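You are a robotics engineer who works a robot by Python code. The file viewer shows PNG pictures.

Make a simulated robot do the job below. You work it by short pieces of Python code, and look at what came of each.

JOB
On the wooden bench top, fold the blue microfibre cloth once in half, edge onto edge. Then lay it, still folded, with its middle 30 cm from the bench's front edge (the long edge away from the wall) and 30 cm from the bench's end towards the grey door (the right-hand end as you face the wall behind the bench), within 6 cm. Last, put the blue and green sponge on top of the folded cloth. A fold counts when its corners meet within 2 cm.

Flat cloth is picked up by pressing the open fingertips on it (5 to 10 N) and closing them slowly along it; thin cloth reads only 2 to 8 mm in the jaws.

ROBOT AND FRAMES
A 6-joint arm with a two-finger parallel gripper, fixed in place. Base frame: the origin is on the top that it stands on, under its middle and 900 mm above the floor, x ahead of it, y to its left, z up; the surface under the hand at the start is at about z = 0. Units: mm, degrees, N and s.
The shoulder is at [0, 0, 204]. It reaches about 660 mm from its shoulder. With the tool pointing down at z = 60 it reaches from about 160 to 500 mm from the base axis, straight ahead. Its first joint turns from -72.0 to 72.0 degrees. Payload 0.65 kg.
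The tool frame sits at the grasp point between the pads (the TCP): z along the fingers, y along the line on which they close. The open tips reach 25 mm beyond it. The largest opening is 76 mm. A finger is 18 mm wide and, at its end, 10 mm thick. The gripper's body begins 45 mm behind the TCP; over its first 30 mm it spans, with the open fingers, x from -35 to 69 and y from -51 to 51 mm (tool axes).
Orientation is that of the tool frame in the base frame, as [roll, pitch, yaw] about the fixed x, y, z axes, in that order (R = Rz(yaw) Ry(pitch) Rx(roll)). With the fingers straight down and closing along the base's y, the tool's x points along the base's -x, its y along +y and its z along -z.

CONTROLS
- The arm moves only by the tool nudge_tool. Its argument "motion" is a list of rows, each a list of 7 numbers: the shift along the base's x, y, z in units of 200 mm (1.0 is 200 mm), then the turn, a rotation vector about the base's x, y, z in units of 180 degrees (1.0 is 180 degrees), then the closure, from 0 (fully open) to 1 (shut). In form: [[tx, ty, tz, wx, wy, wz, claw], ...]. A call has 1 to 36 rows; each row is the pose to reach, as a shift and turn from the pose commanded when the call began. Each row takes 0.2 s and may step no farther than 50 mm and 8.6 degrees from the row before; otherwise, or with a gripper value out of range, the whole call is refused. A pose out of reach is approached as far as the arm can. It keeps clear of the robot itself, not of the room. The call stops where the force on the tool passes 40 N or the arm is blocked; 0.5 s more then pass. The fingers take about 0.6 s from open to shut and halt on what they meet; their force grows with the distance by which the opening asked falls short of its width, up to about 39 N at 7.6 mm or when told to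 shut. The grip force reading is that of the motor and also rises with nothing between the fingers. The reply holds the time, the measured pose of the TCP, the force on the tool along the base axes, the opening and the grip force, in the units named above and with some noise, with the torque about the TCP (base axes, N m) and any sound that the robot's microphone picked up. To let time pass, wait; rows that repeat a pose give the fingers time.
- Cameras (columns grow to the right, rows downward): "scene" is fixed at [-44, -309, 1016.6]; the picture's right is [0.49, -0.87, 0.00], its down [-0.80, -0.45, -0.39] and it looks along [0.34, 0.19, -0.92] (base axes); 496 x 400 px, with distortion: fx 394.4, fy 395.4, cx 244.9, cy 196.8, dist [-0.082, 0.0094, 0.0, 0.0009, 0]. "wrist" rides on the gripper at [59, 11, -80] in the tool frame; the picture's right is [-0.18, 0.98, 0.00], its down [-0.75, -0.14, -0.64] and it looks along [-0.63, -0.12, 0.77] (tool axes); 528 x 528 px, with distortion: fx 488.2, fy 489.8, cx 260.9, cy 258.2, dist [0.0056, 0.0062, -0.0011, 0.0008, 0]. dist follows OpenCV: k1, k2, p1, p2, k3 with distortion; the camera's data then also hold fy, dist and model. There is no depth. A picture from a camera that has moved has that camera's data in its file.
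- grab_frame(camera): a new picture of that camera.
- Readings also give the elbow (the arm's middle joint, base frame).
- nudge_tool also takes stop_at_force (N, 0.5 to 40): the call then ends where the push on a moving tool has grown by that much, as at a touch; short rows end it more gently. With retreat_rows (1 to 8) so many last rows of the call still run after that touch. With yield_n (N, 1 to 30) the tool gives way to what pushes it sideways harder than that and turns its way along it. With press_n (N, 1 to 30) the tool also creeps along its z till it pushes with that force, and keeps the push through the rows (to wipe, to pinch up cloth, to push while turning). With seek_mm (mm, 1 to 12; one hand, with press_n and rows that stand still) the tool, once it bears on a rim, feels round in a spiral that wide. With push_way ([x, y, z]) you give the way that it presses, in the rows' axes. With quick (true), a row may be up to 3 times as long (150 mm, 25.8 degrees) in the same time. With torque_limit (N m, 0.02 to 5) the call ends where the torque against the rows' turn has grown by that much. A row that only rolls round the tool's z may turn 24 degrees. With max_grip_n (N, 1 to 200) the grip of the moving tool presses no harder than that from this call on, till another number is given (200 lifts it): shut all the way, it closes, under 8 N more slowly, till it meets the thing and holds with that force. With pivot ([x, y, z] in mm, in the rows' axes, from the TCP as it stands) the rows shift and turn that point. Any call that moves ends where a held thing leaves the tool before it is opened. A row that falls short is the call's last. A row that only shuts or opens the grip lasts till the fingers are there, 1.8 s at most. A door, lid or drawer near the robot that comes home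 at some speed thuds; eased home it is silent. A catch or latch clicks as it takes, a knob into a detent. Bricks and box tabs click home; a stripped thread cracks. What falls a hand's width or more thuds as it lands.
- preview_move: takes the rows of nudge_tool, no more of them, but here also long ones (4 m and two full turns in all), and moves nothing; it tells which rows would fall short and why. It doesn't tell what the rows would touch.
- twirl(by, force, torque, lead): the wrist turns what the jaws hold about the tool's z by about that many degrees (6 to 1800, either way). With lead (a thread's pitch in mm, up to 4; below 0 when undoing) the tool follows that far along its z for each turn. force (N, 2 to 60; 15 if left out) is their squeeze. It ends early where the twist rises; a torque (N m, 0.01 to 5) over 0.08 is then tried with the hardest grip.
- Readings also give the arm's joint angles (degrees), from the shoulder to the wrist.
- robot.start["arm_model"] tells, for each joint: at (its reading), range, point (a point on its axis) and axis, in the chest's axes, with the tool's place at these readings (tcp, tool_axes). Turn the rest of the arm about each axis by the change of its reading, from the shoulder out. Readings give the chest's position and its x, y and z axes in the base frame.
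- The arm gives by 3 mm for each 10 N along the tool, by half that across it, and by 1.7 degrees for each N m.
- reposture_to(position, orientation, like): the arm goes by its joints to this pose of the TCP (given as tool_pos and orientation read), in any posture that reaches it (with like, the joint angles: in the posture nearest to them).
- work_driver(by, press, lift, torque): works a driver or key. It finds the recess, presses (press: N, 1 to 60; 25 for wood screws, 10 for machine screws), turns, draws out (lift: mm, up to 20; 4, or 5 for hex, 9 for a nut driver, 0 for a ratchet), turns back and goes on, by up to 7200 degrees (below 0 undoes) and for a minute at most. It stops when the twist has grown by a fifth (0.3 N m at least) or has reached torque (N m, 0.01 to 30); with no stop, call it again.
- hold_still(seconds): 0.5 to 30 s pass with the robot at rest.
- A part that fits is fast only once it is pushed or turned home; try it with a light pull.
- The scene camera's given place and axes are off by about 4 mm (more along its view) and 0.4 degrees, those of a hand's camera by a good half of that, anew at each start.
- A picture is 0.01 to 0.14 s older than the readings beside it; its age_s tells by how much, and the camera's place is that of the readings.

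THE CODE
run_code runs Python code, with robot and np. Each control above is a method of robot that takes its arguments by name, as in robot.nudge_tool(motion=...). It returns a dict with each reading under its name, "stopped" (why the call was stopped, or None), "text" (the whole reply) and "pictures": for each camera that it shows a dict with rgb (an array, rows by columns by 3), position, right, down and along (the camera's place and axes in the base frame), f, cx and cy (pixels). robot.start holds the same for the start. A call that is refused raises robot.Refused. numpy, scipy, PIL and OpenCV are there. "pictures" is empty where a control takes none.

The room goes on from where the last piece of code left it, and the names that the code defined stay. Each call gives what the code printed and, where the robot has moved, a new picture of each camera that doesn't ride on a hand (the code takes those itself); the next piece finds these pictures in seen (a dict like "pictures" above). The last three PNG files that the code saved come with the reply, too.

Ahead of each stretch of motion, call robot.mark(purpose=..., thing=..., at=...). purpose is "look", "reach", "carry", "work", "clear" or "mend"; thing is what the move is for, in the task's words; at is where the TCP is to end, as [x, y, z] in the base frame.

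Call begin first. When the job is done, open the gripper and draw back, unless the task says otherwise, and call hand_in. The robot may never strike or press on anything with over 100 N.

Request:
begin()

```text
The code runs in /workdir/runs/start0.
time: 0.0
tool_pos: [176.6, -162.4, 218.3]
orientation: [179.9, 0.2, 179.9]
ft_force: [0.4, 0.0, -0.7]
moment: [0.0, 0.0, -0.01]
width: 76.1
finger_force: 0.1
joint angles: [42.4, -17.5, 0.0, 93.1, 0.1, 89.9, -42.4]
elbow: [-43.6, 41.3, 396.7]
chest position: [-0.2, -1.7, 204.0]
chest axes: [[1.0, 0.0, 0.0], [0.0, 1.0, 0.0], [0.0, 0.0, 1.0]]
at 0 s; pictures: scene
```

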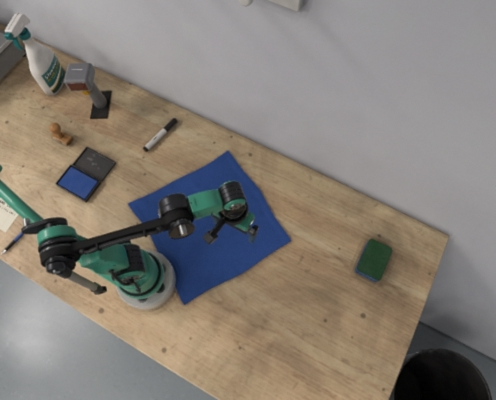

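```python
from PIL import Image
import cv2
print({k:v for k,v in robot.start.items() if k!='pictures'})
for c in ['scene','wrist']:
    r=robot.grab_frame(camera=c)
    p=r['pictures'][c]
    print({k:v for k,v in p.items() if k!='rgb'})
    globals()['p_'+c]=p
    Image.fromarray(p['rgb']).resize((p['rgb'].shape[1]*3,p['rgb'].shape[0]*3) if c=='scene' else (1056,1056),Image.BICUBIC).save(c+'0.png')
```

```text
{'stopped': None, 'text': 'time: 0.0\ntool_pos: [176.6, -162.4, 218.3]\norientation: [179.9, 0.2, 179.9]\nft_force: [0.4, 0.0, -0.7]\nmoment: [0.0, 0.0, -0.01]\nwidth: 76.1\nfinger_force: 0.1\njoint angles: [42.4, -17.5, 0.0, 93.1, 0.1, 89.9, -42.4]\nelbow: [-43.6, 41.3, 396.7]\nchest position: [-0.2, -1.7, 204.0]\nchest axes: [[1.0, 0.0, 0.0], [0.0, 1.0, 0.0], [0.0, 0.0, 1.0]]', 'time': 0.0, 'tool_pos': [176.6, -162.4, 218.3], 'orientation': [179.9, 0.2, 179.9], 'ft_force': [0.4, 0.0, -0.7], 'moment': [0.0, 0.0, -0.01], 'width': 76.1, 'finger_force': 0.1, 'joint angles': [42.4, -17.5, 0.0, 93.1, 0.1, 89.9, -42.4], 'elbow': [-43.6, 41.3, 396.7], 'chest position': [-0.2, -1.7, 204.0], 'chest axes': [[1.0, 0.0, 0.0], [0.0, 1.0, 0.0], [0.0, 0.0, 1.0]], 'arm_model': {'at': [42.36, -17.51, 0.0, 93.14, 0.11, 89.87, -42.39], 'range': [[-69.0, 69.0], [-52.0, 84.0], [0.0, 0.0], [28.0, 167.0], [-164.0, 164.0], [-115.0, 115.0], [-172.0, 172.0]], 'point': [[0.0, 0.0, -104.0], [0.0, 0.0, 0.0], [-13.3, 12.2, 57.2], [-44.5, 40.6, 190.7], [103.1, -94.0, 179.8], [177.0, -161.4, 179.8], [177.2, -161.4, 120.8]], 'axis': [[0.0, 0.0, -1.0], [0.0, 0.0, 0.0], [0.0, 0.0, 0.0], [0.0, 0.0, 0.0], [0.739, -0.6737, 0.0], [0.6737, 0.739, 0.0019], [0.003, -0.0002, -1.0]], 'slides': [False, False, False, False, False, False, False], 'tcp': [177.5, -161.4, 13.8], 'tool_axes': [[-1.0, -0.0006, -0.003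], [-0.0007, 1.0, -0.0002], [0.003, -0.0002, -1.0]]}}
{'position': array([ -44. , -309. , 1016.6]), 'right': array([ 0.4895, -0.872 ,  0.    ]), 'down': array([-0.8013, -0.4498, -0.3944]), 'along': array([ 0.3439,  0.193 , -0.9189]), 'f': 394.4, 'cx': 244.9, 'cy': 196.8, 'fy': 395.4, 'dist': array([-0.082 ,  0.0094,  0.    ,  0.0009,  0.    ]), 'model': 'radial', 'age_s': 0.102}
{'position': array([ 117.6, -150.3,  297.9]), 'right': array([1.832e-01, 9.831e-01, 9.000e-04]), 'down': array([ 0.7512, -0.1405,  0.6449]), 'along': array([ 0.6341, -0.1174, -0.7642]), 'f': 488.2, 'cx': 260.9, 'cy': 258.2, 'fy': 489.8, 'dist': array([ 0.0056,  0.0062, -0.0011,  0.0008,  0.    ]), 'model': 'radial', 'age_s': 0.029}
at 0 s; pictures: scene0.png, wrist0.png
```

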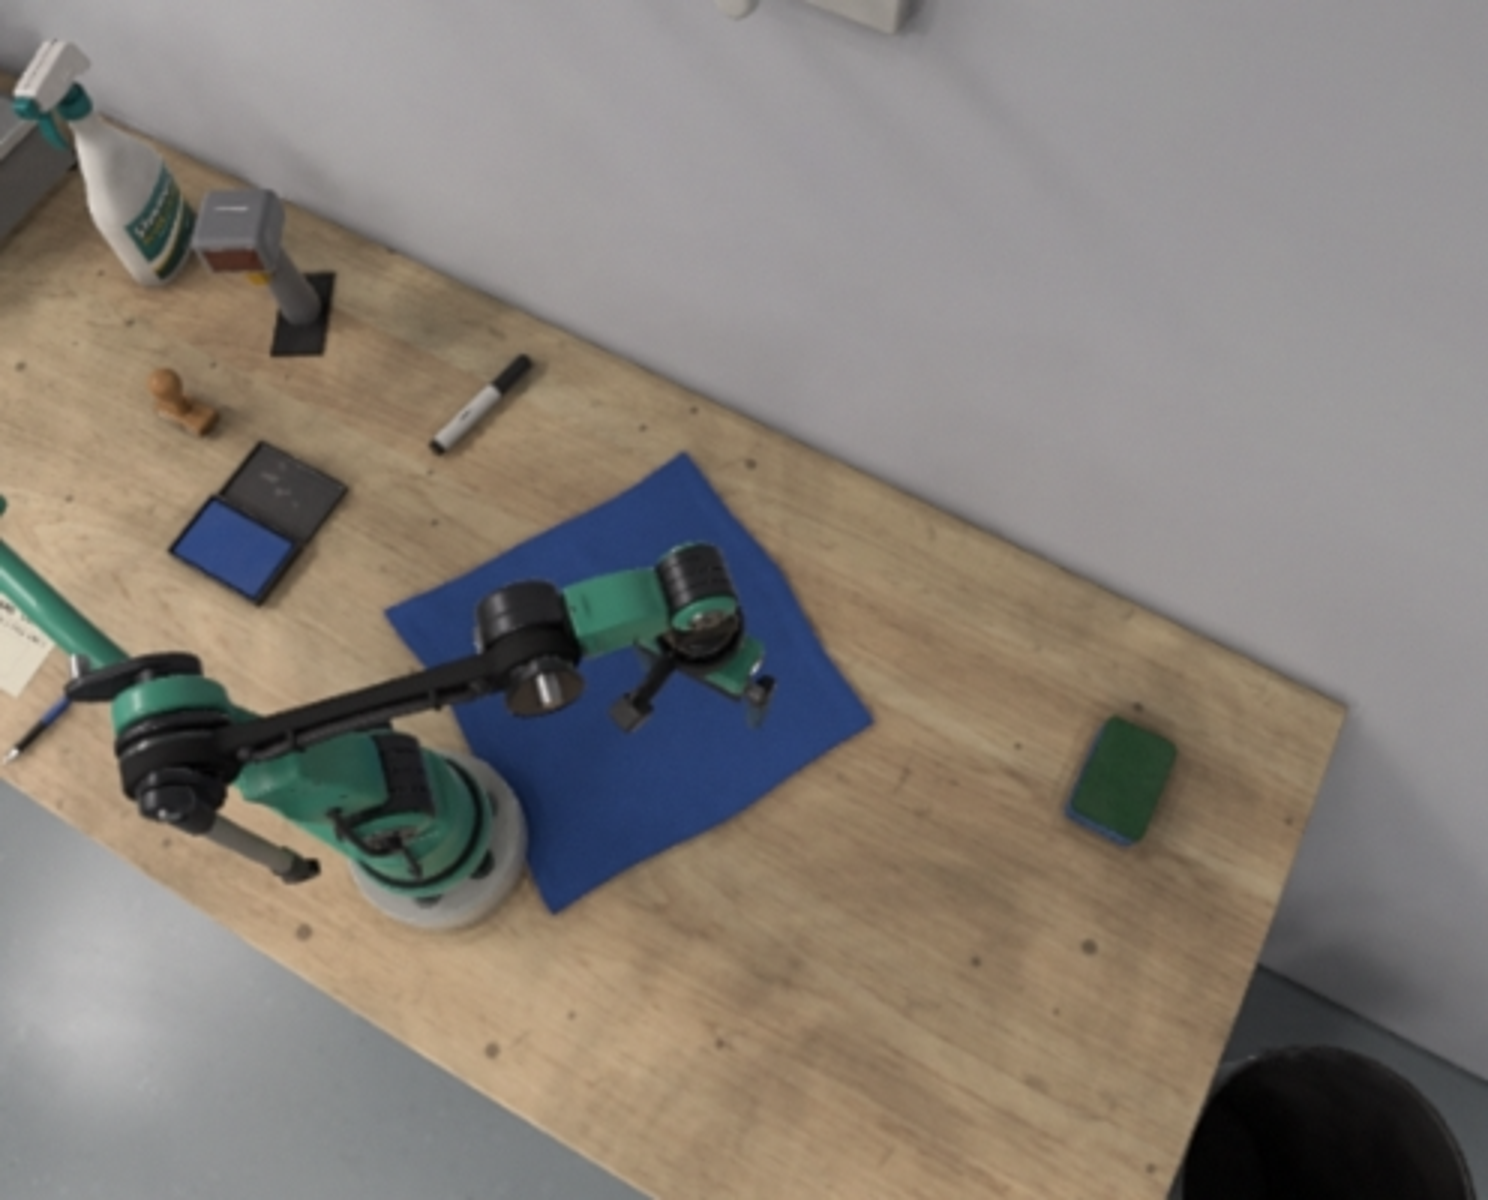

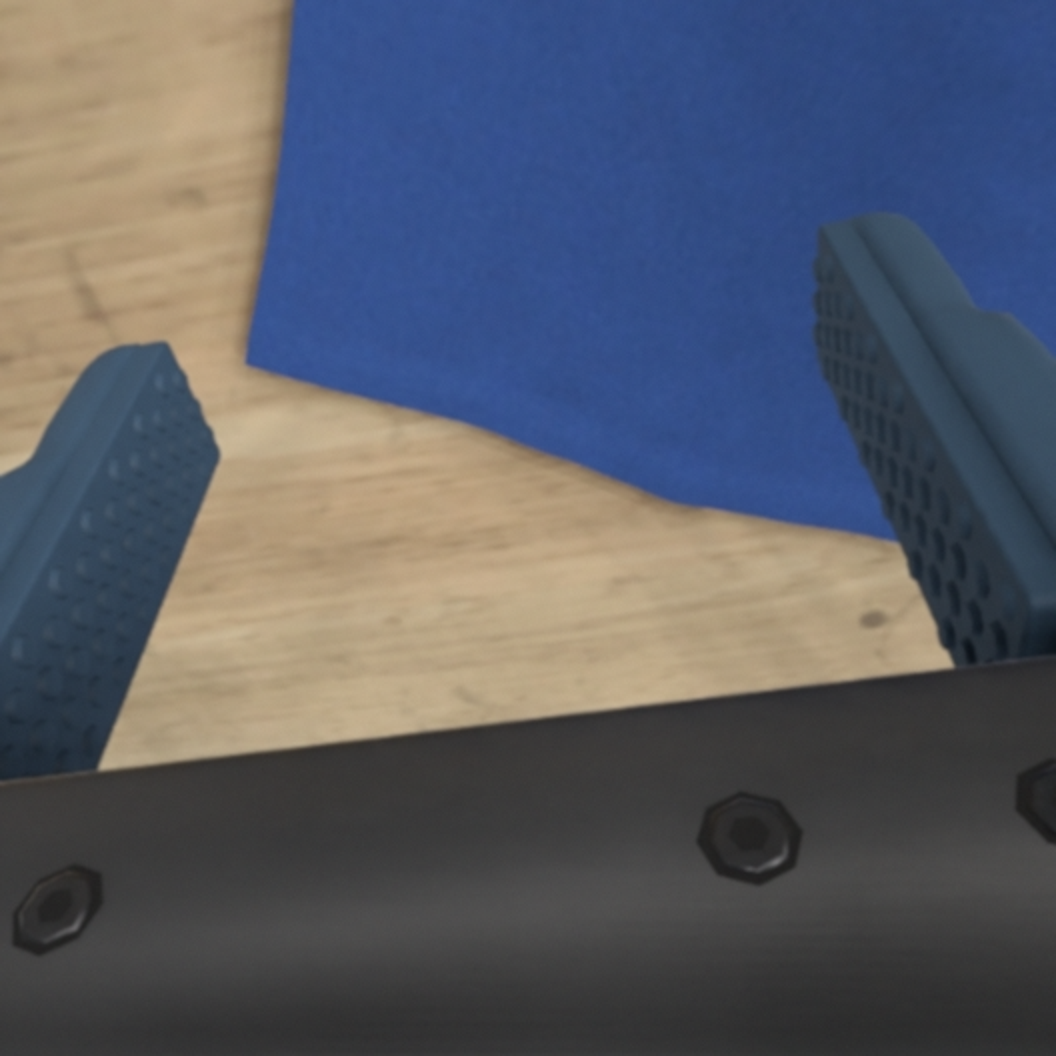

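```python
def K(p): return np.array([[p['f'],0,p['cx']],[0,p.get('fy',p['f']),p['cy']],[0,0,1.]])
def Rm(p): return np.array([p['right'],p['down'],p['along']],float)
def ray(p,uv):
    uv=np.array(uv,float).reshape(-1,1,2)
    n=cv2.undistortPoints(uv,K(p),np.array(p['dist'],float)).reshape(-1,2)
    return np.c_[n,np.ones(len(n))]@Rm(p)
def bp(p,uv,z=0):
    d=ray(p,uv); o=np.array(p['position'],float)
    return o+d*((z-o[2])/d[:,2])[:,None]
def proj(p,X):
    X=np.array(X,float).reshape(-1,3)
    c=(X-np.array(p['position']))@Rm(p).T
    uv,_=cv2.projectPoints(c,np.zeros(3),np.zeros(3),K(p),np.array(p['dist'],float))
    return uv.reshape(-1,2)
def up(uv,s): return (np.array(uv,float)+0.5)/s-0.5
np.set_printoptions(precision=1,suppress=True)
print('cloth',bp(p_scene,up([[685,452],[874,719],[555,913],[385,612],[775,565]],3),1))
print('wrist',bp(p_wrist,up([[246,364],[670,500],[295,0]],2),1))
print('back',bp(p_scene,up([[1346,707],[700,395],[110,118]],3)))
print('end',bp(p_scene,up([[1346,707],[1257,965],[1168,1198]],3)))
print('front',bp(p_scene,up([[0,780],[330,995],[652,1198]],3)))
print('sponge',bp(p_scene,up([[1112,712],[1180,745],[1138,845],[1070,808]],3),30))
def ortho(p,z=0,x0=-200,x1=520,y0=-720,y1=400,s=1.25,grid=True):
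    xs=np.arange(x1,x0,-1/s); ys=np.arange(y1,y0,-1/s)
    X,Y=np.meshgrid(xs,ys,indexing='ij')
    P=np.c_[X.ravel(),Y.ravel(),np.full(X.size,z)]
    uv=proj(p,P).reshape(X.shape+(2,)).astype(np.float32)
    im=cv2.remap(p['rgb'],uv[...,0],uv[...,1],cv2.INTER_CUBIC)
    if grid:
        ov=im.copy()
        for x in range(int(np.ceil(x0/50))*50,x1,50):
            r=int((x1-x)*s); cv2.line(ov,(0,r),(im.shape[1],r),(255,255,255),1); cv2.putText(im,str(x),(2,r-2),0,0.45,(255,255,0),1);cv2.putText(ov,str(x),(2,r-2),0,0.45,(255,255,0),1)
        for y in range(int(np.ceil(y0/50))*50,y1,50):
            c=int((y1-y)*s); cv2.line(ov,(c,0),(c,im.shape[0]),(255,255,255),1); cv2.putText(im,str(y),(c+2,12),0,0.45,(255,255,0),1);cv2.putText(ov,str(y),(c+2,12),0,0.45,(255,255,0),1)
        im=cv2.addWeighted(im,0.75,ov,0.25,0)
    return im
Image.fromarray(ortho(p_scene)).save('ortho.png')
```

```text
cloth [[ 441.6   20.8    1. ]
 [ 288.6 -264.2    1. ]
 [   4.9 -106.8    1. ]
 [ 157.4  179.9    1. ]
 [ 377.8 -114.8    1. ]]
wrist [[ 277.3 -278.5    1. ]
 [ 366.1 -137.4    1. ]
 [ 170.5 -223.5    1. ]]
back [[ 509.9 -639.4    0. ]
 [ 506.4   41.3    0. ]
 [ 503.8  847.4    0. ]]
end [[ 509.9 -639.4    0. ]
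 [ 253.5 -644.5    0. ]
 [  50.8 -645.9    0. ]]
front [[-151.5  395.1    0. ]
 [-145.8   20.4    0. ]
 [-144.1 -290.     0. ]]
sponge [[ 386.6 -445.5   30. ]
 [ 387.9 -509.6   30. ]
 [ 288.9 -510.    30. ]
 [ 290.1 -446.6   30. ]]
at 0 s; pictures: ortho.png
```

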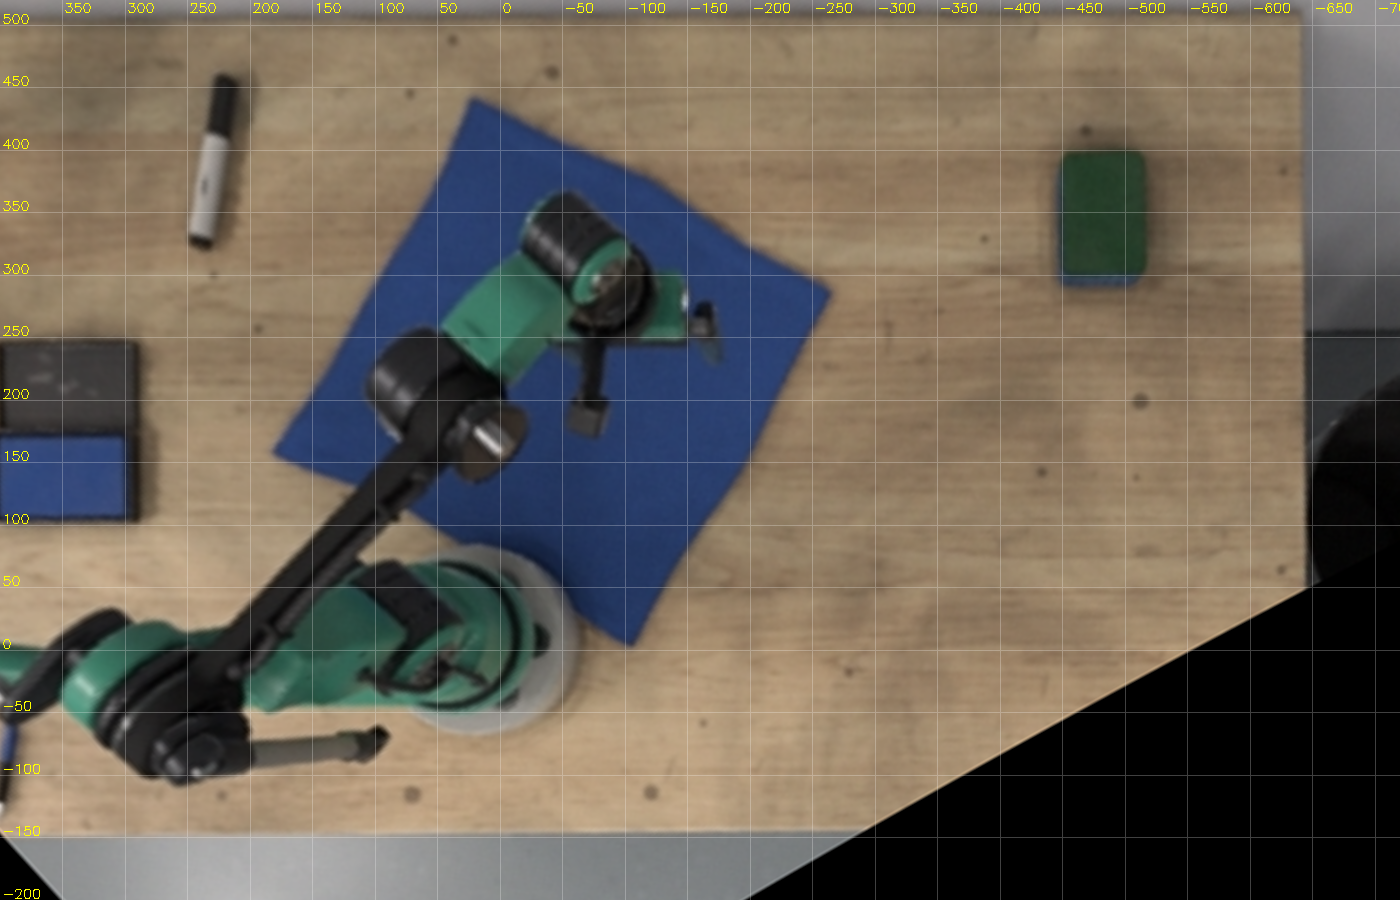

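```python
def grab(c,n=4):
    ps=[robot.grab_frame(camera=c)['pictures'][c] for i in range(n)]
    p=dict(ps[-1]); p['rgb']=np.mean([q['rgb'].astype(float) for q in ps],0).round().astype(np.uint8)
    for k in ['position','right','down','along']: p[k]=np.mean([q[k] for q in ps],0)
    return p
S0=grab('scene',8); W0=grab('wrist',8)
a=ortho(S0,0,150,520,-400,60,2); b=ortho(W0,0,150,520,-400,60,2)
Image.fromarray(np.hstack([a,b])).save('cmp.png')
w=W0['rgb'].astype(float)
g=cv2.GaussianBlur(w.sum(2),(0,0),2)
m=np.median(g[20:150,200:400])
Image.fromarray(np.clip((g-m)*4+128,0,255).astype(np.uint8)[:300]).resize((1584,900),Image.BICUBIC).save('w_enh.png')
```

```text
at 0 s; pictures: cmp.png, w_enh.png
```

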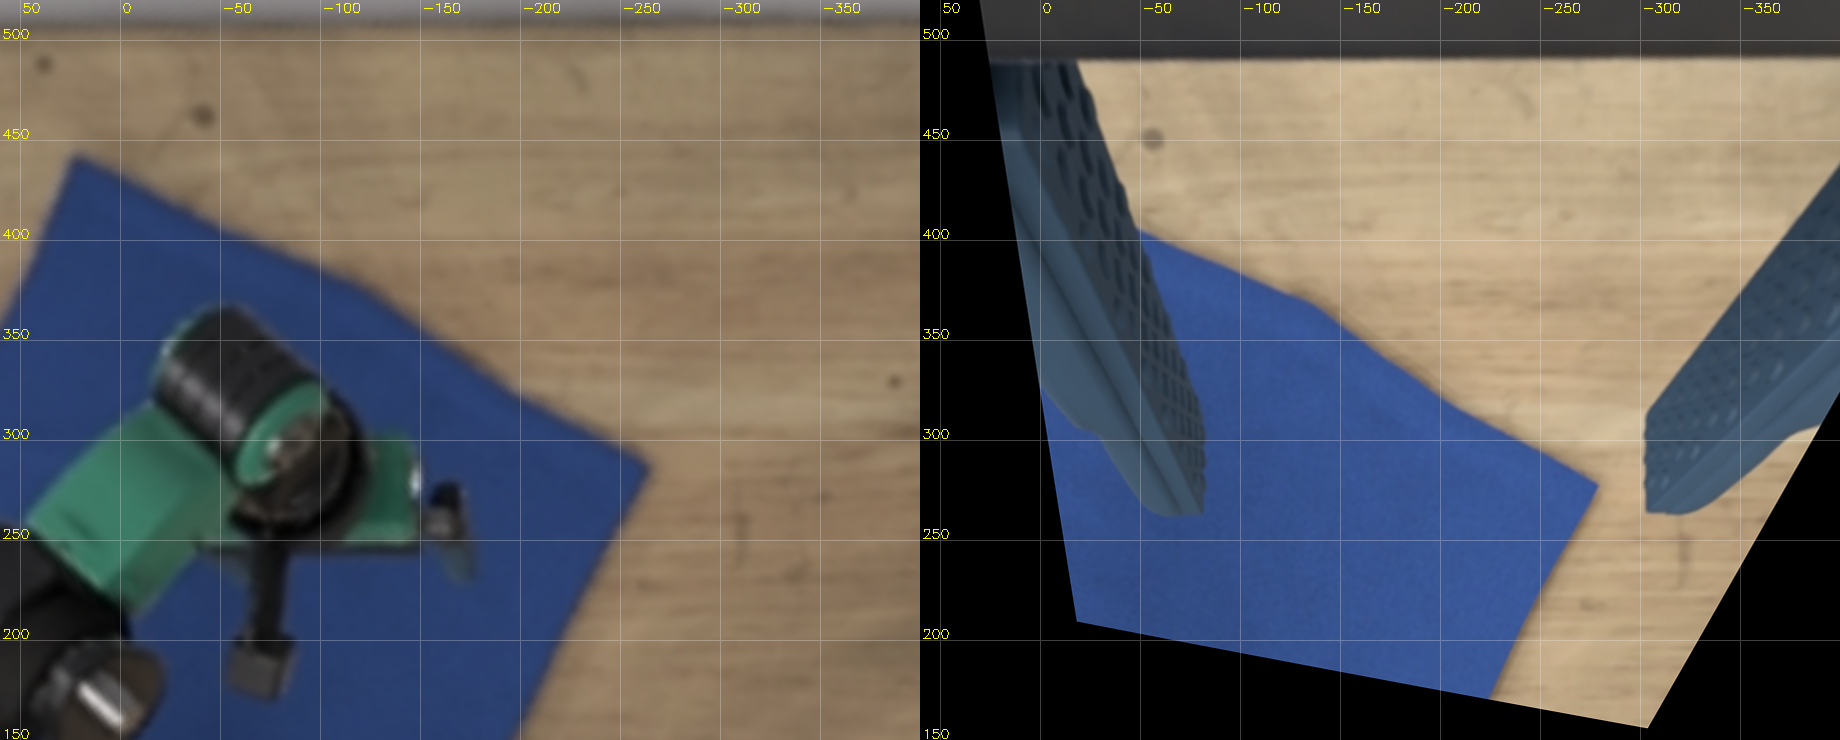

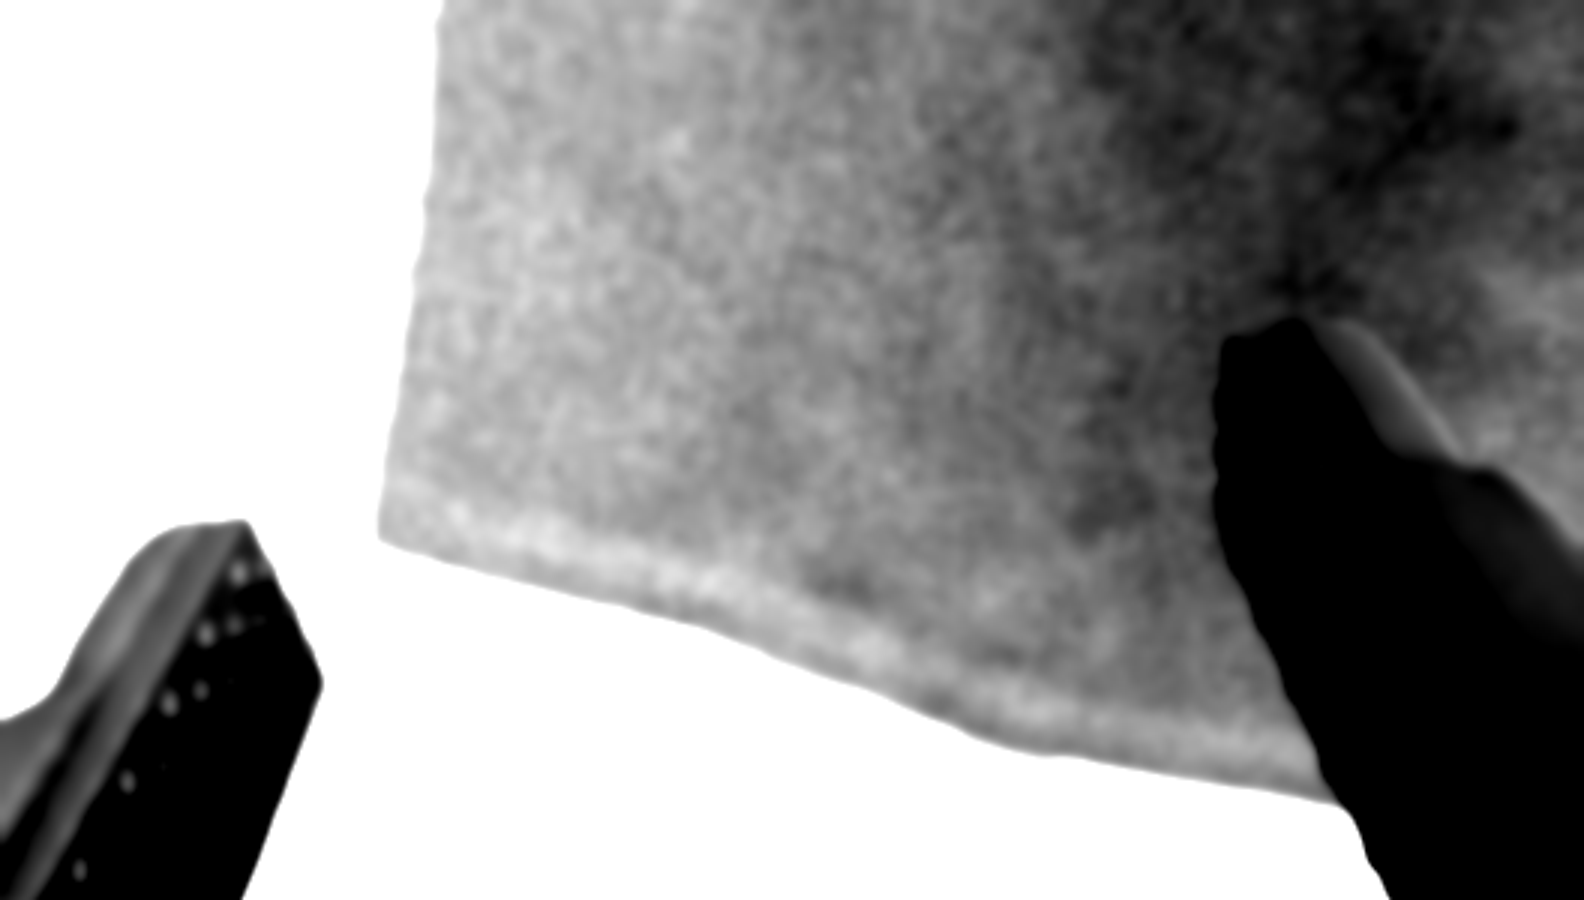

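```python
from scipy.spatial.transform import Rotation as Rot, Slerp
from scipy.interpolate import CubicSpline, PchipInterpolator
# scene correction: small rotation + shift so that bench points move by (-9,-13)
o=np.array(S0['position']); P0=np.array([300,-170,0.]); dlt=np.array([-9,-13,0.])
dO=dlt*0.3
a=(P0-o)/np.linalg.norm(P0-o); b=(P0+dlt-o-dO); b/=np.linalg.norm(b)
Rc=Rot.from_rotvec(np.cross(a,b)).as_matrix()
def fix(p):
    p=dict(p); p['position']=np.array(p['position'])+dO
    for k in ['right','down','along']: p[k]=Rc@np.array(p[k])
    return p
def scene(n=6): return fix(grab('scene',n))
S0f=fix(S0)
print('cloth',bp(S0f,up([[685,452],[874,719],[555,913],[385,612]],3),1))
print('end',bp(S0f,up([[1346,707],[1257,965],[1168,1198]],3)))
print('front',bp(S0f,up([[0,780],[330,995],[652,1198]],3)))
print('back',bp(S0f,up([[1346,707],[700,395],[110,118]],3)))
print('sponge',bp(S0f,up([[1112,712],[1180,745],[1138,845],[1070,808]],3),30))
ang=np.radians(61.1); U=np.array([np.cos(ang),np.sin(ang),0]); V=np.array([np.sin(ang),-np.cos(ang),0]); Z=np.array([0,0,1.])
O=np.array([214,-57,0.])
def uv2(u,v,z=0): return O+u*U+v*V+z*Z
def touv(P): P=np.array(P,float); return np.stack([(P-O)@U,(P-O)@V,P[...,2]],-1)
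def orthouv(p,z=1,u0=-230,u1=230,v0=-230,v1=230,s=2,step=50):
    vs=np.arange(v1,v0,-1/s); us=np.arange(u1,u0,-1/s)
    Vv,Uu=np.meshgrid(vs,us,indexing='ij')
    P=O+Uu.reshape(-1,1)*U+Vv.reshape(-1,1)*V+z*Z
    uv=proj(p,P).reshape(Vv.shape+(2,)).astype(np.float32)
    c=((P-p['position'])@np.array(p['along'])).reshape(Vv.shape)
    uv[c<10]=-10
    im=cv2.remap(p['rgb'],uv[...,0],uv[...,1],cv2.INTER_CUBIC); ov=im.copy()
    for v in range(int(np.ceil(v0/step))*step,v1,step):
        r=int((v1-v)*s); cv2.line(ov,(0,r),(im.shape[1],r),(255,255,255),1)
        for q in (im,ov): cv2.putText(q,str(v),(2,r-2),0,0.45,(255,255,0),1)
    for u in range(int(np.ceil(u0/step))*step,u1,step):
        c=int((u1-u)*s); cv2.line(ov,(c,0),(c,im.shape[0]),(255,255,255),1)
        for q in (im,ov): cv2.putText(q,str(u),(c+2,12),0,0.45,(255,255,0),1)
    return cv2.addWeighted(im,0.8,ov,0.2,0)
Image.fromarray(orthouv(S0f)).save('uv.png')
print(touv(bp(S0f,up([[685,452],[874,719],[555,913],[385,612]],3),1)))
R0=Rot.from_euler('xyz',[180,0,180],degrees=True)
def Rtool(yaw=0,tilt=0,axis=None):
    R=Rot.from_euler('z',yaw,degrees=True)*R0
    if tilt: R=Rot.from_rotvec(np.radians(tilt)*np.array(axis)/np.linalg.norm(axis))*R
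    return R
cur=dict(p=np.array(robot.start['tool_pos']),R=Rot.from_euler('xyz',robot.start['orientation'],degrees=True),c=0.0)
def row(p,R,c): return [*((np.array(p)-cur['p'])/200),*((R*cur['R'].inv()).as_rotvec()/np.pi),float(c)]
def prev(*poses):
    r=robot.preview_move(motion=[row(p,R,cur['c']) for p,R in poses]); return r['text']
print(prev((uv2(-145,0,25),Rtool(-29)),(uv2(0,0,150),Rtool(-29)),(uv2(160,0,30),Rtool(-29,30,-V))))
import shutil; print(shutil.which('gcc'),shutil.which('cc'))
```

```text
cloth [[ 431.5    6.3    1. ]
 [ 279.7 -276.8    1. ]
 [  -3.1 -119.2    1. ]
 [ 149.1  165.3    1. ]]
end [[ 500.8 -652.3   -0. ]
 [ 244.9 -657.4    0. ]
 [  42.  -658.7   -0. ]]
front [[-157.9  380.     0. ]
 [-153.2    8.     0. ]
 [-152.3 -301.7    0. ]]
back [[ 500.8 -652.3   -0. ]
 [ 495.7   26.3    0. ]
 [ 491.3  820.8    0. ]]
sponge [[ 377.7 -457.9   30. ]
 [ 379.1 -522.    30. ]
 [ 280.3 -522.3   30. ]
 [ 281.5 -458.9   30. ]]
[[ 160.5  159.8    1. ]
 [-160.7  163.8    1. ]
 [-159.4 -160.     1. ]
 [ 163.2 -164.2    1. ]]
every row is in reach
None None
at 0 s; pictures: scene, uv.png
```

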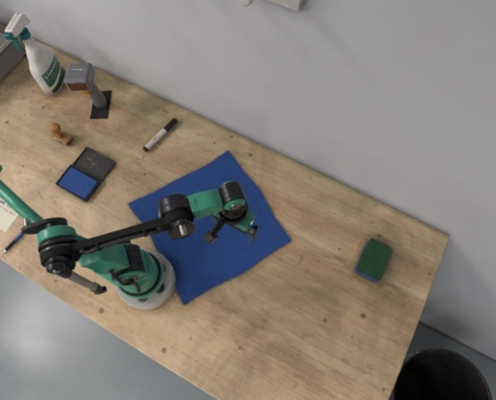

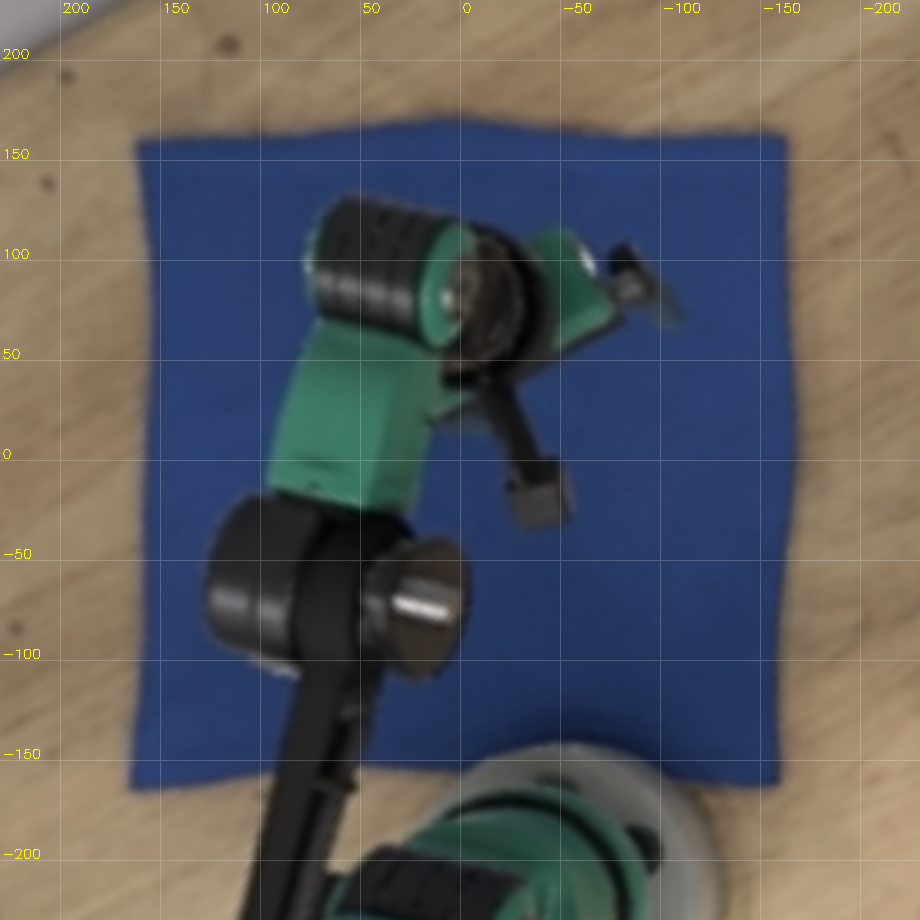

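```python
S0=grab('scene',16); S0f=fix(S0)
def crop(p,x0,y0,x1,y1,s,gam=1.0):
    im=p['rgb'][y0:y1,x0:x1].astype(float)
    im=(255*(im/255)**gam).astype(np.uint8)
    return cv2.resize(im,None,fx=s,fy=s,interpolation=cv2.INTER_LANCZOS4)
im=crop(S0,100,215,210,325,10,0.7)
for z,col in [(0,(255,0,0)),(20,(255,255,0))]:
    t=np.linspace(0,2*np.pi,60)
    for q in proj(S0f,np.c_[75*np.cos(t),75*np.sin(t),t*0+z]):
        cv2.circle(im,(int((q[0]+.5-100)*10),int((q[1]+.5-215)*10)),2,col,-1)
Image.fromarray(im).save('base.png')
Image.fromarray(crop(S0,340,225,410,295,12,0.7)).save('sp.png')
```

```text
at 0 s; pictures: base.png, sp.png
```

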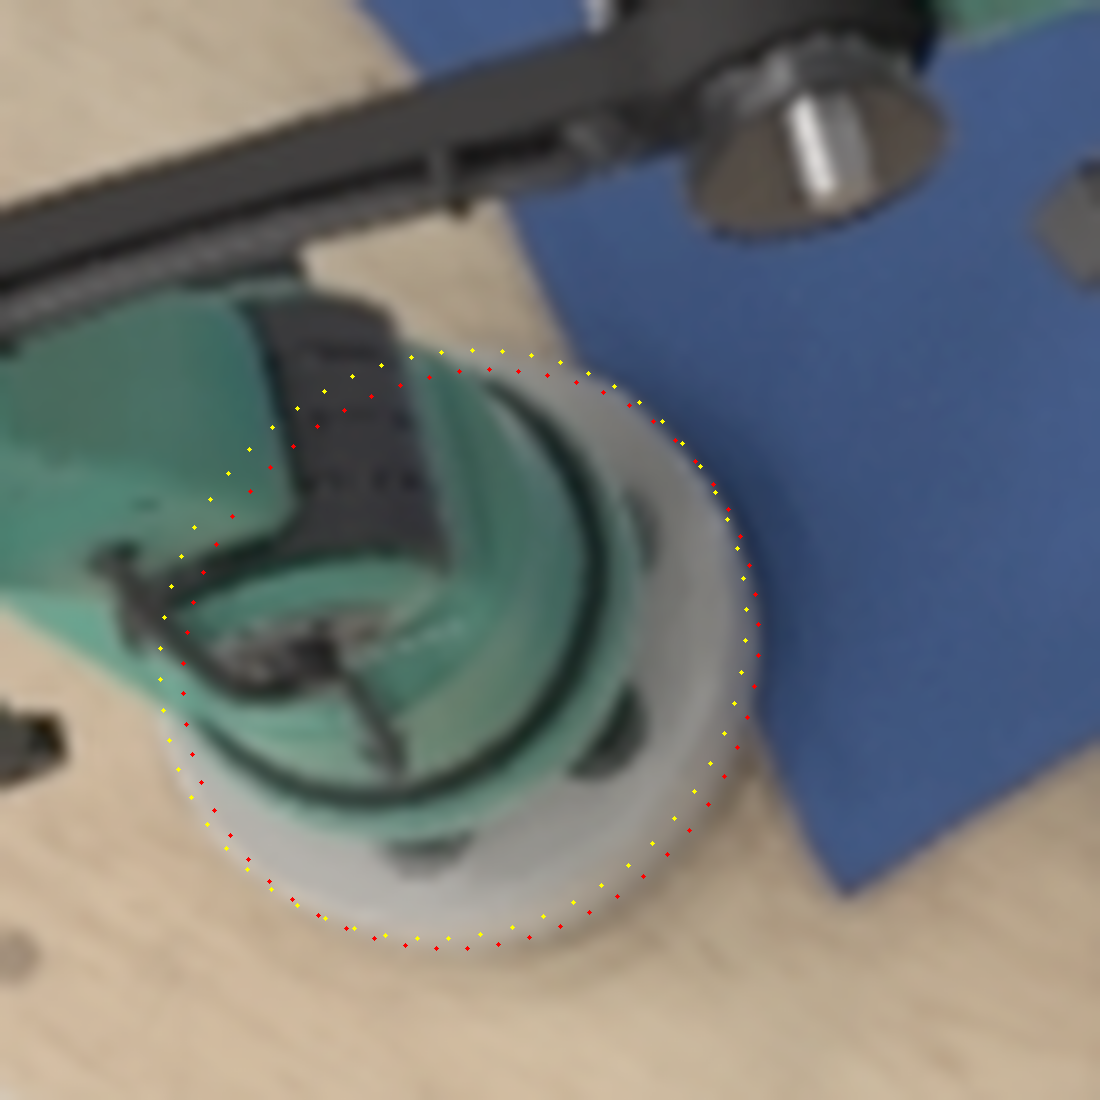

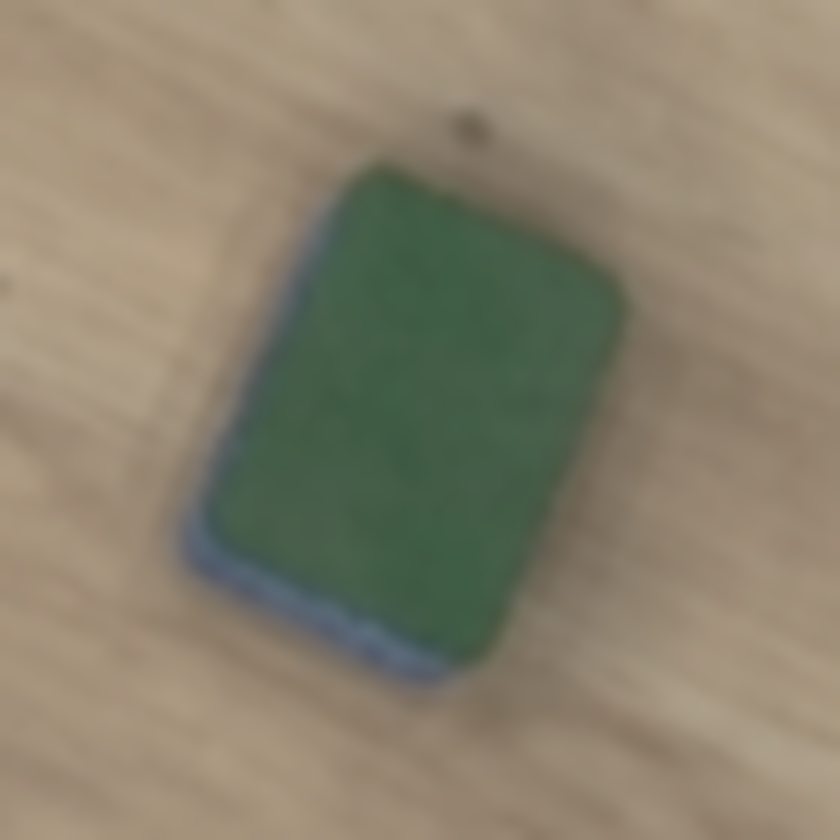

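```python
def show(r):
    print({k:r.get(k) for k in ['time','stopped','tool_pos','orientation','ft_force','width','finger_force']}, 'uv',touv(r['tool_pos']))
    for l in r['text'].split('\n'):
        if not any(l.startswith(k) for k in ['time','tool_pos','orientation','ft_force','moment','width','finger_force','elbow','chest']): print('  ',l)
def path(wps,speed=150,wmax=7.0,ease=True,nmin=2):
    """wps: list of (p,R,c); smooth path from the commanded pose"""
    P=np.array([cur['p']]+[w[0] for w in wps],float); Rs=Rot.concatenate([cur['R']]+[w[1] for w in wps]); C=np.array([cur['c']]+[w[2] for w in wps])
    d=np.maximum(np.linalg.norm(np.diff(P,axis=0),axis=1)/(speed*0.2),np.degrees((Rs[1:]*Rs[:-1].inv()).magnitude())/wmax)+1e-3
    s=np.r_[0,np.cumsum(d)]
    n=max(nmin,int(np.ceil(s[-1]*(1.25 if ease else 1))))
    t=np.arange(1,n+1)/n
    if ease:
        a=0.2; vm=1/(1-a)
        t=np.where(t<a,vm*t*t/(2*a),np.where(t>1-a,1-vm*(1-t)**2/(2*a),vm*(t-a/2)))
    ss=np.clip(t*s[-1],0,s[-1])
    f=PchipInterpolator(s,P); sl=Slerp(s,Rs)
    out=[]; cl=cur['c']
    for i,x in enumerate(ss):
        c=float(np.interp(x,s,C))
        if abs(c-cl)*76>=3.5 and (abs(c-C[-1])*76>=3.5 or abs(c-C[-1])<1e-6): cl=c
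        if i==n-1: cl=C[-1]
        out.append((f(x),sl(x),cl))
    return out
def run(poses,sync=False,**kw):
    r=robot.nudge_tool(motion=[row(*q) for q in poses],**kw)
    cur['p'],cur['R'],cur['c']=np.array(poses[-1][0],float),poses[-1][1],poses[-1][2]
    if r['stopped'] or sync:
        cur['p']=np.array(r['tool_pos'],float)
    show(r); globals()['last']=r
    return r
def go(wps,speed=150,wmax=6.5,**kw): return run(path(wps,speed,wmax),**kw)
def save(im,name): Image.fromarray(im).save(name)
def big(p,s=2): return cv2.resize(p['rgb'],None,fx=s,fy=s,interpolation=cv2.INTER_CUBIC)
Rf=Rtool(-28.9)
cw=lambda w:1-w/76
robot.mark(purpose='reach',thing='blue microfibre cloth',at=uv2(-139,0,26).tolist())
go([(uv2(-139,0,65),Rf,cw(46))])
W=grab('wrist',3); save(big(W),'w.png'); save(orthouv(W,1,-230,-50,-60,180,4,20),'wo.png')
```

```text
{'time': 1.8, 'stopped': None, 'tool_pos': [147.5, -177.2, 65.4], 'orientation': [-179.8, 0.2, 150.9], 'ft_force': [0.0, -0.7, 0.3], 'width': 45.7, 'finger_force': 0.0} uv [-137.4   -0.1   65.4]
   joint angles: [50.2, 8.0, 0.0, 149.3, -0.1, 89.8, -21.2]
   joints allow a turn about the tool's z of: [190.0, -150.0]
at 2 s; pictures: scene, w.png, wo.png
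```

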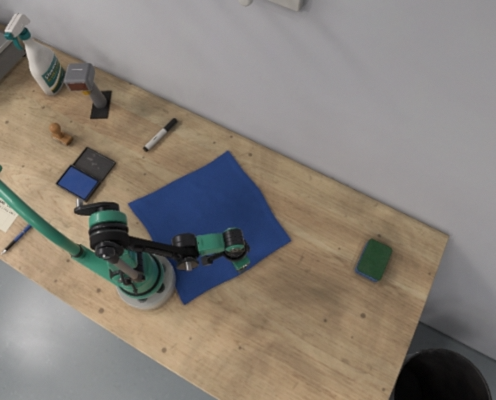

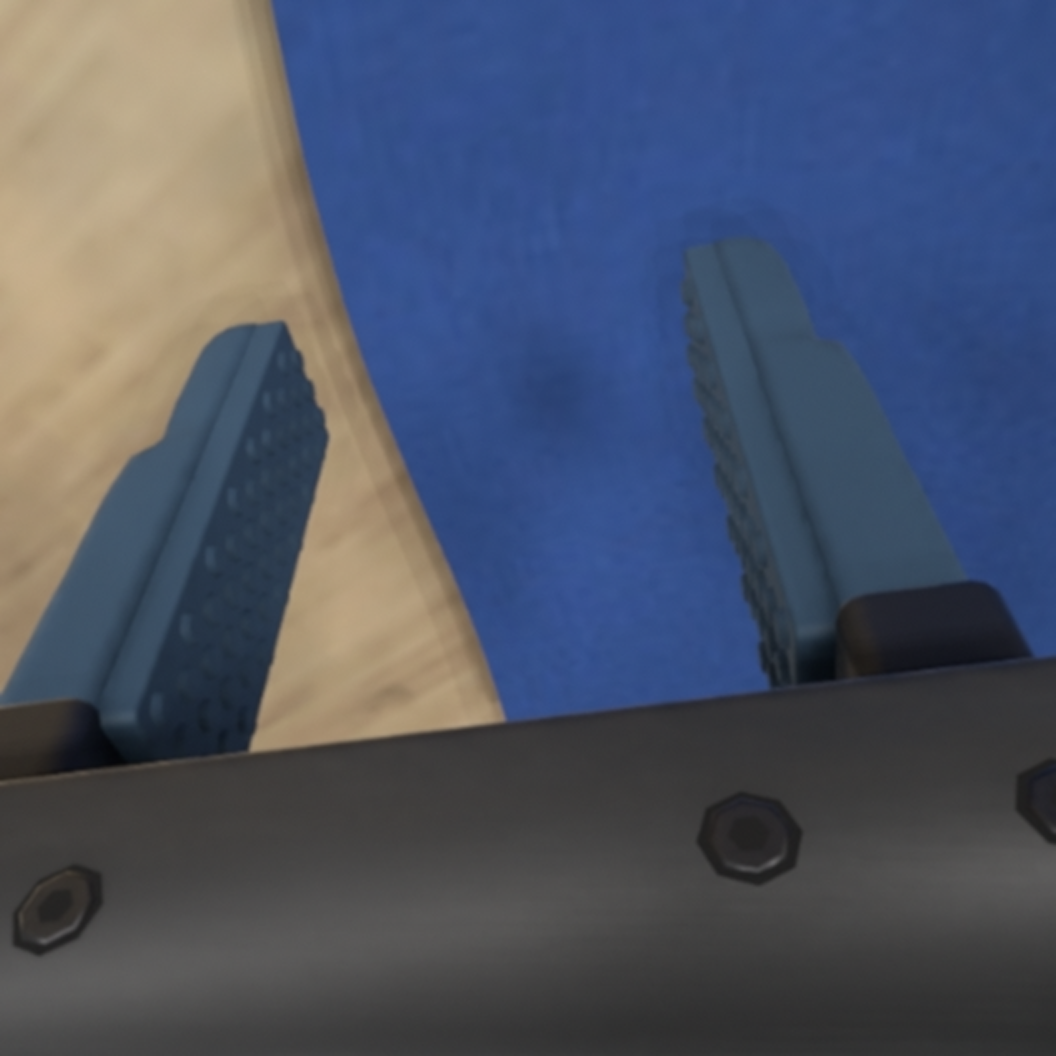

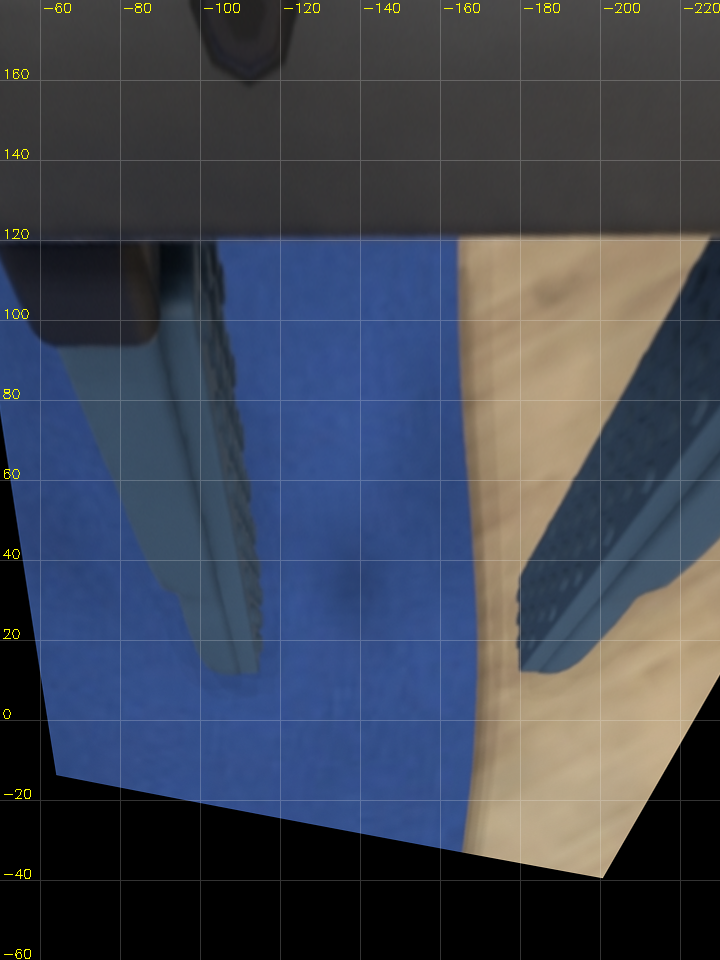

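```python
c0=cw(46)
ps=[(uv2(-140,0,55),Rf,c0),(uv2(-141,0,42),Rf,c0),(uv2(-141,0,34),Rf,c0)]
run(ps)
ps=[(uv2(-141,0,z),Rf,c0) for z in np.arange(31,17,-2.5)]
r=run(ps,stop_at_force=4)
```

```text
{'time': 2.9, 'stopped': None, 'tool_pos': [146.6, -179.7, 33.0], 'orientation': [-179.9, 0.1, 151.0], 'ft_force': [0.4, -0.2, -0.6], 'width': 45.7, 'finger_force': 0.1} uv [-140.     0.3   33. ]
   joint angles: [50.6, 21.3, 0.0, 163.0, -0.2, 89.8, -21.7]
   joints allow a turn about the tool's z of: [190.0, -150.0]
{'time': 4.1, 'stopped': "stopped in row 4: the force on the tool changed by as much as was asked; the commanded pose now lies on the row's line, as far along as the tool got", 'tool_pos': [146.9, -178.4, 28.7], 'orientation': [-180.0, 0.1, 151.0], 'ft_force': [0.4, -0.1, 3.3], 'width': 45.7, 'finger_force': 0.1} uv [-138.7   -0.1   28.7]
   joint angles: [50.6, 23.2, 0.0, 164.9, -0.1, 89.8, -21.7]
   joints allow a turn about the tool's z of: [190.0, -150.0]
   stopped in row 4: the force on the tool changed by as much as was asked; the commanded pose now lies on the row's line, as far along as the tool got
at 4 s; pictures: scene
```

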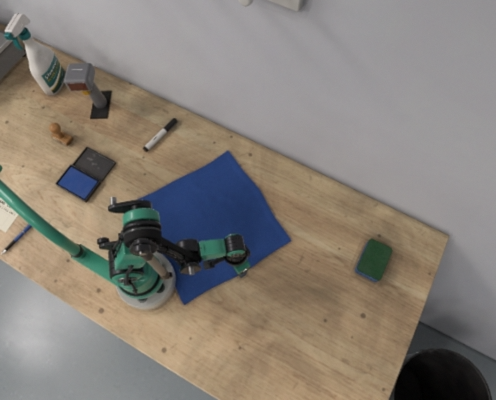

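```python
cur['p']=uv2(-141,0,28.0)
print(prev(*[(uv2(u,0,26),Rf) for u in (-135,-130,-125,-120)]))
print(prev(*[(uv2(u,0,z),Rf) for u,z in ((-110,40),(-90,55),(-50,70),(0,70),(60,50),(120,32))]))
W=grab('wrist',3); save(big(W),'w.png')
```

```text
every row is in reach
every row is in reach
at 4 s; pictures: scene, w.png
```

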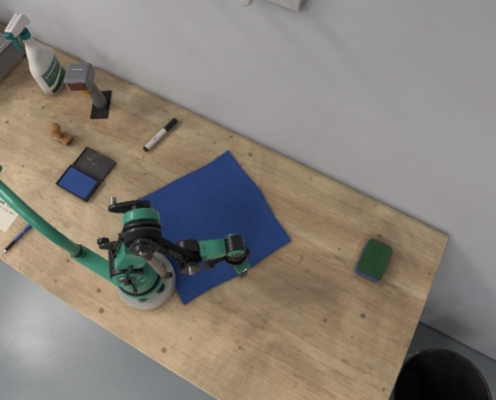

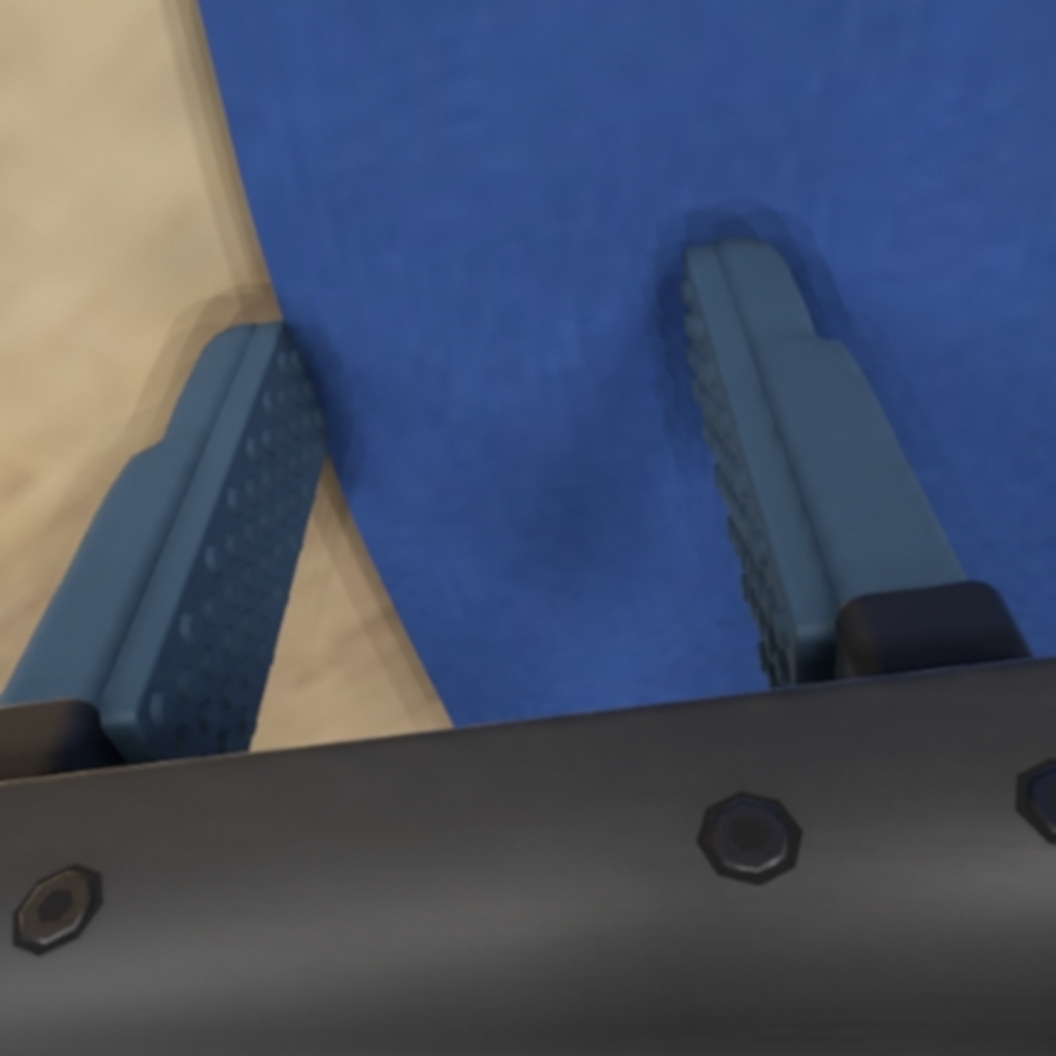

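```python
p0=cur['p'].copy()
ws=[46,46]+list(np.linspace(46,0,11)[1:])+[0,0,0]
sh=[0,0,0]+list(np.linspace(0,18,10)[1:])+[18,18,18]
ps=[(p0+U*s,Rf,cw(w)) for w,s in zip(ws,sh)]
r=run(ps,sync=True,press_n=7)
W=grab('wrist',3); save(big(W),'w.png'); S=scene(); save(orthouv(S),'uv.png')
```

```text
{'time': 7.7, 'stopped': None, 'tool_pos': [155.6, -164.6, 28.5], 'orientation': [-179.8, 0.0, 151.0], 'ft_force': [-0.6, -2.2, 7.2], 'width': 8.1, 'finger_force': 18.5} uv [-122.4    0.9   28.5]
   mean force: [-0.61, -1.74, 6.49]
   joint angles: [46.4, 22.8, 0.0, 166.1, -0.3, 89.9, -17.5]
   joints allow a turn about the tool's z of: [190.0, -150.0]
at 8 s; pictures: scene, w.png, uv.png
```

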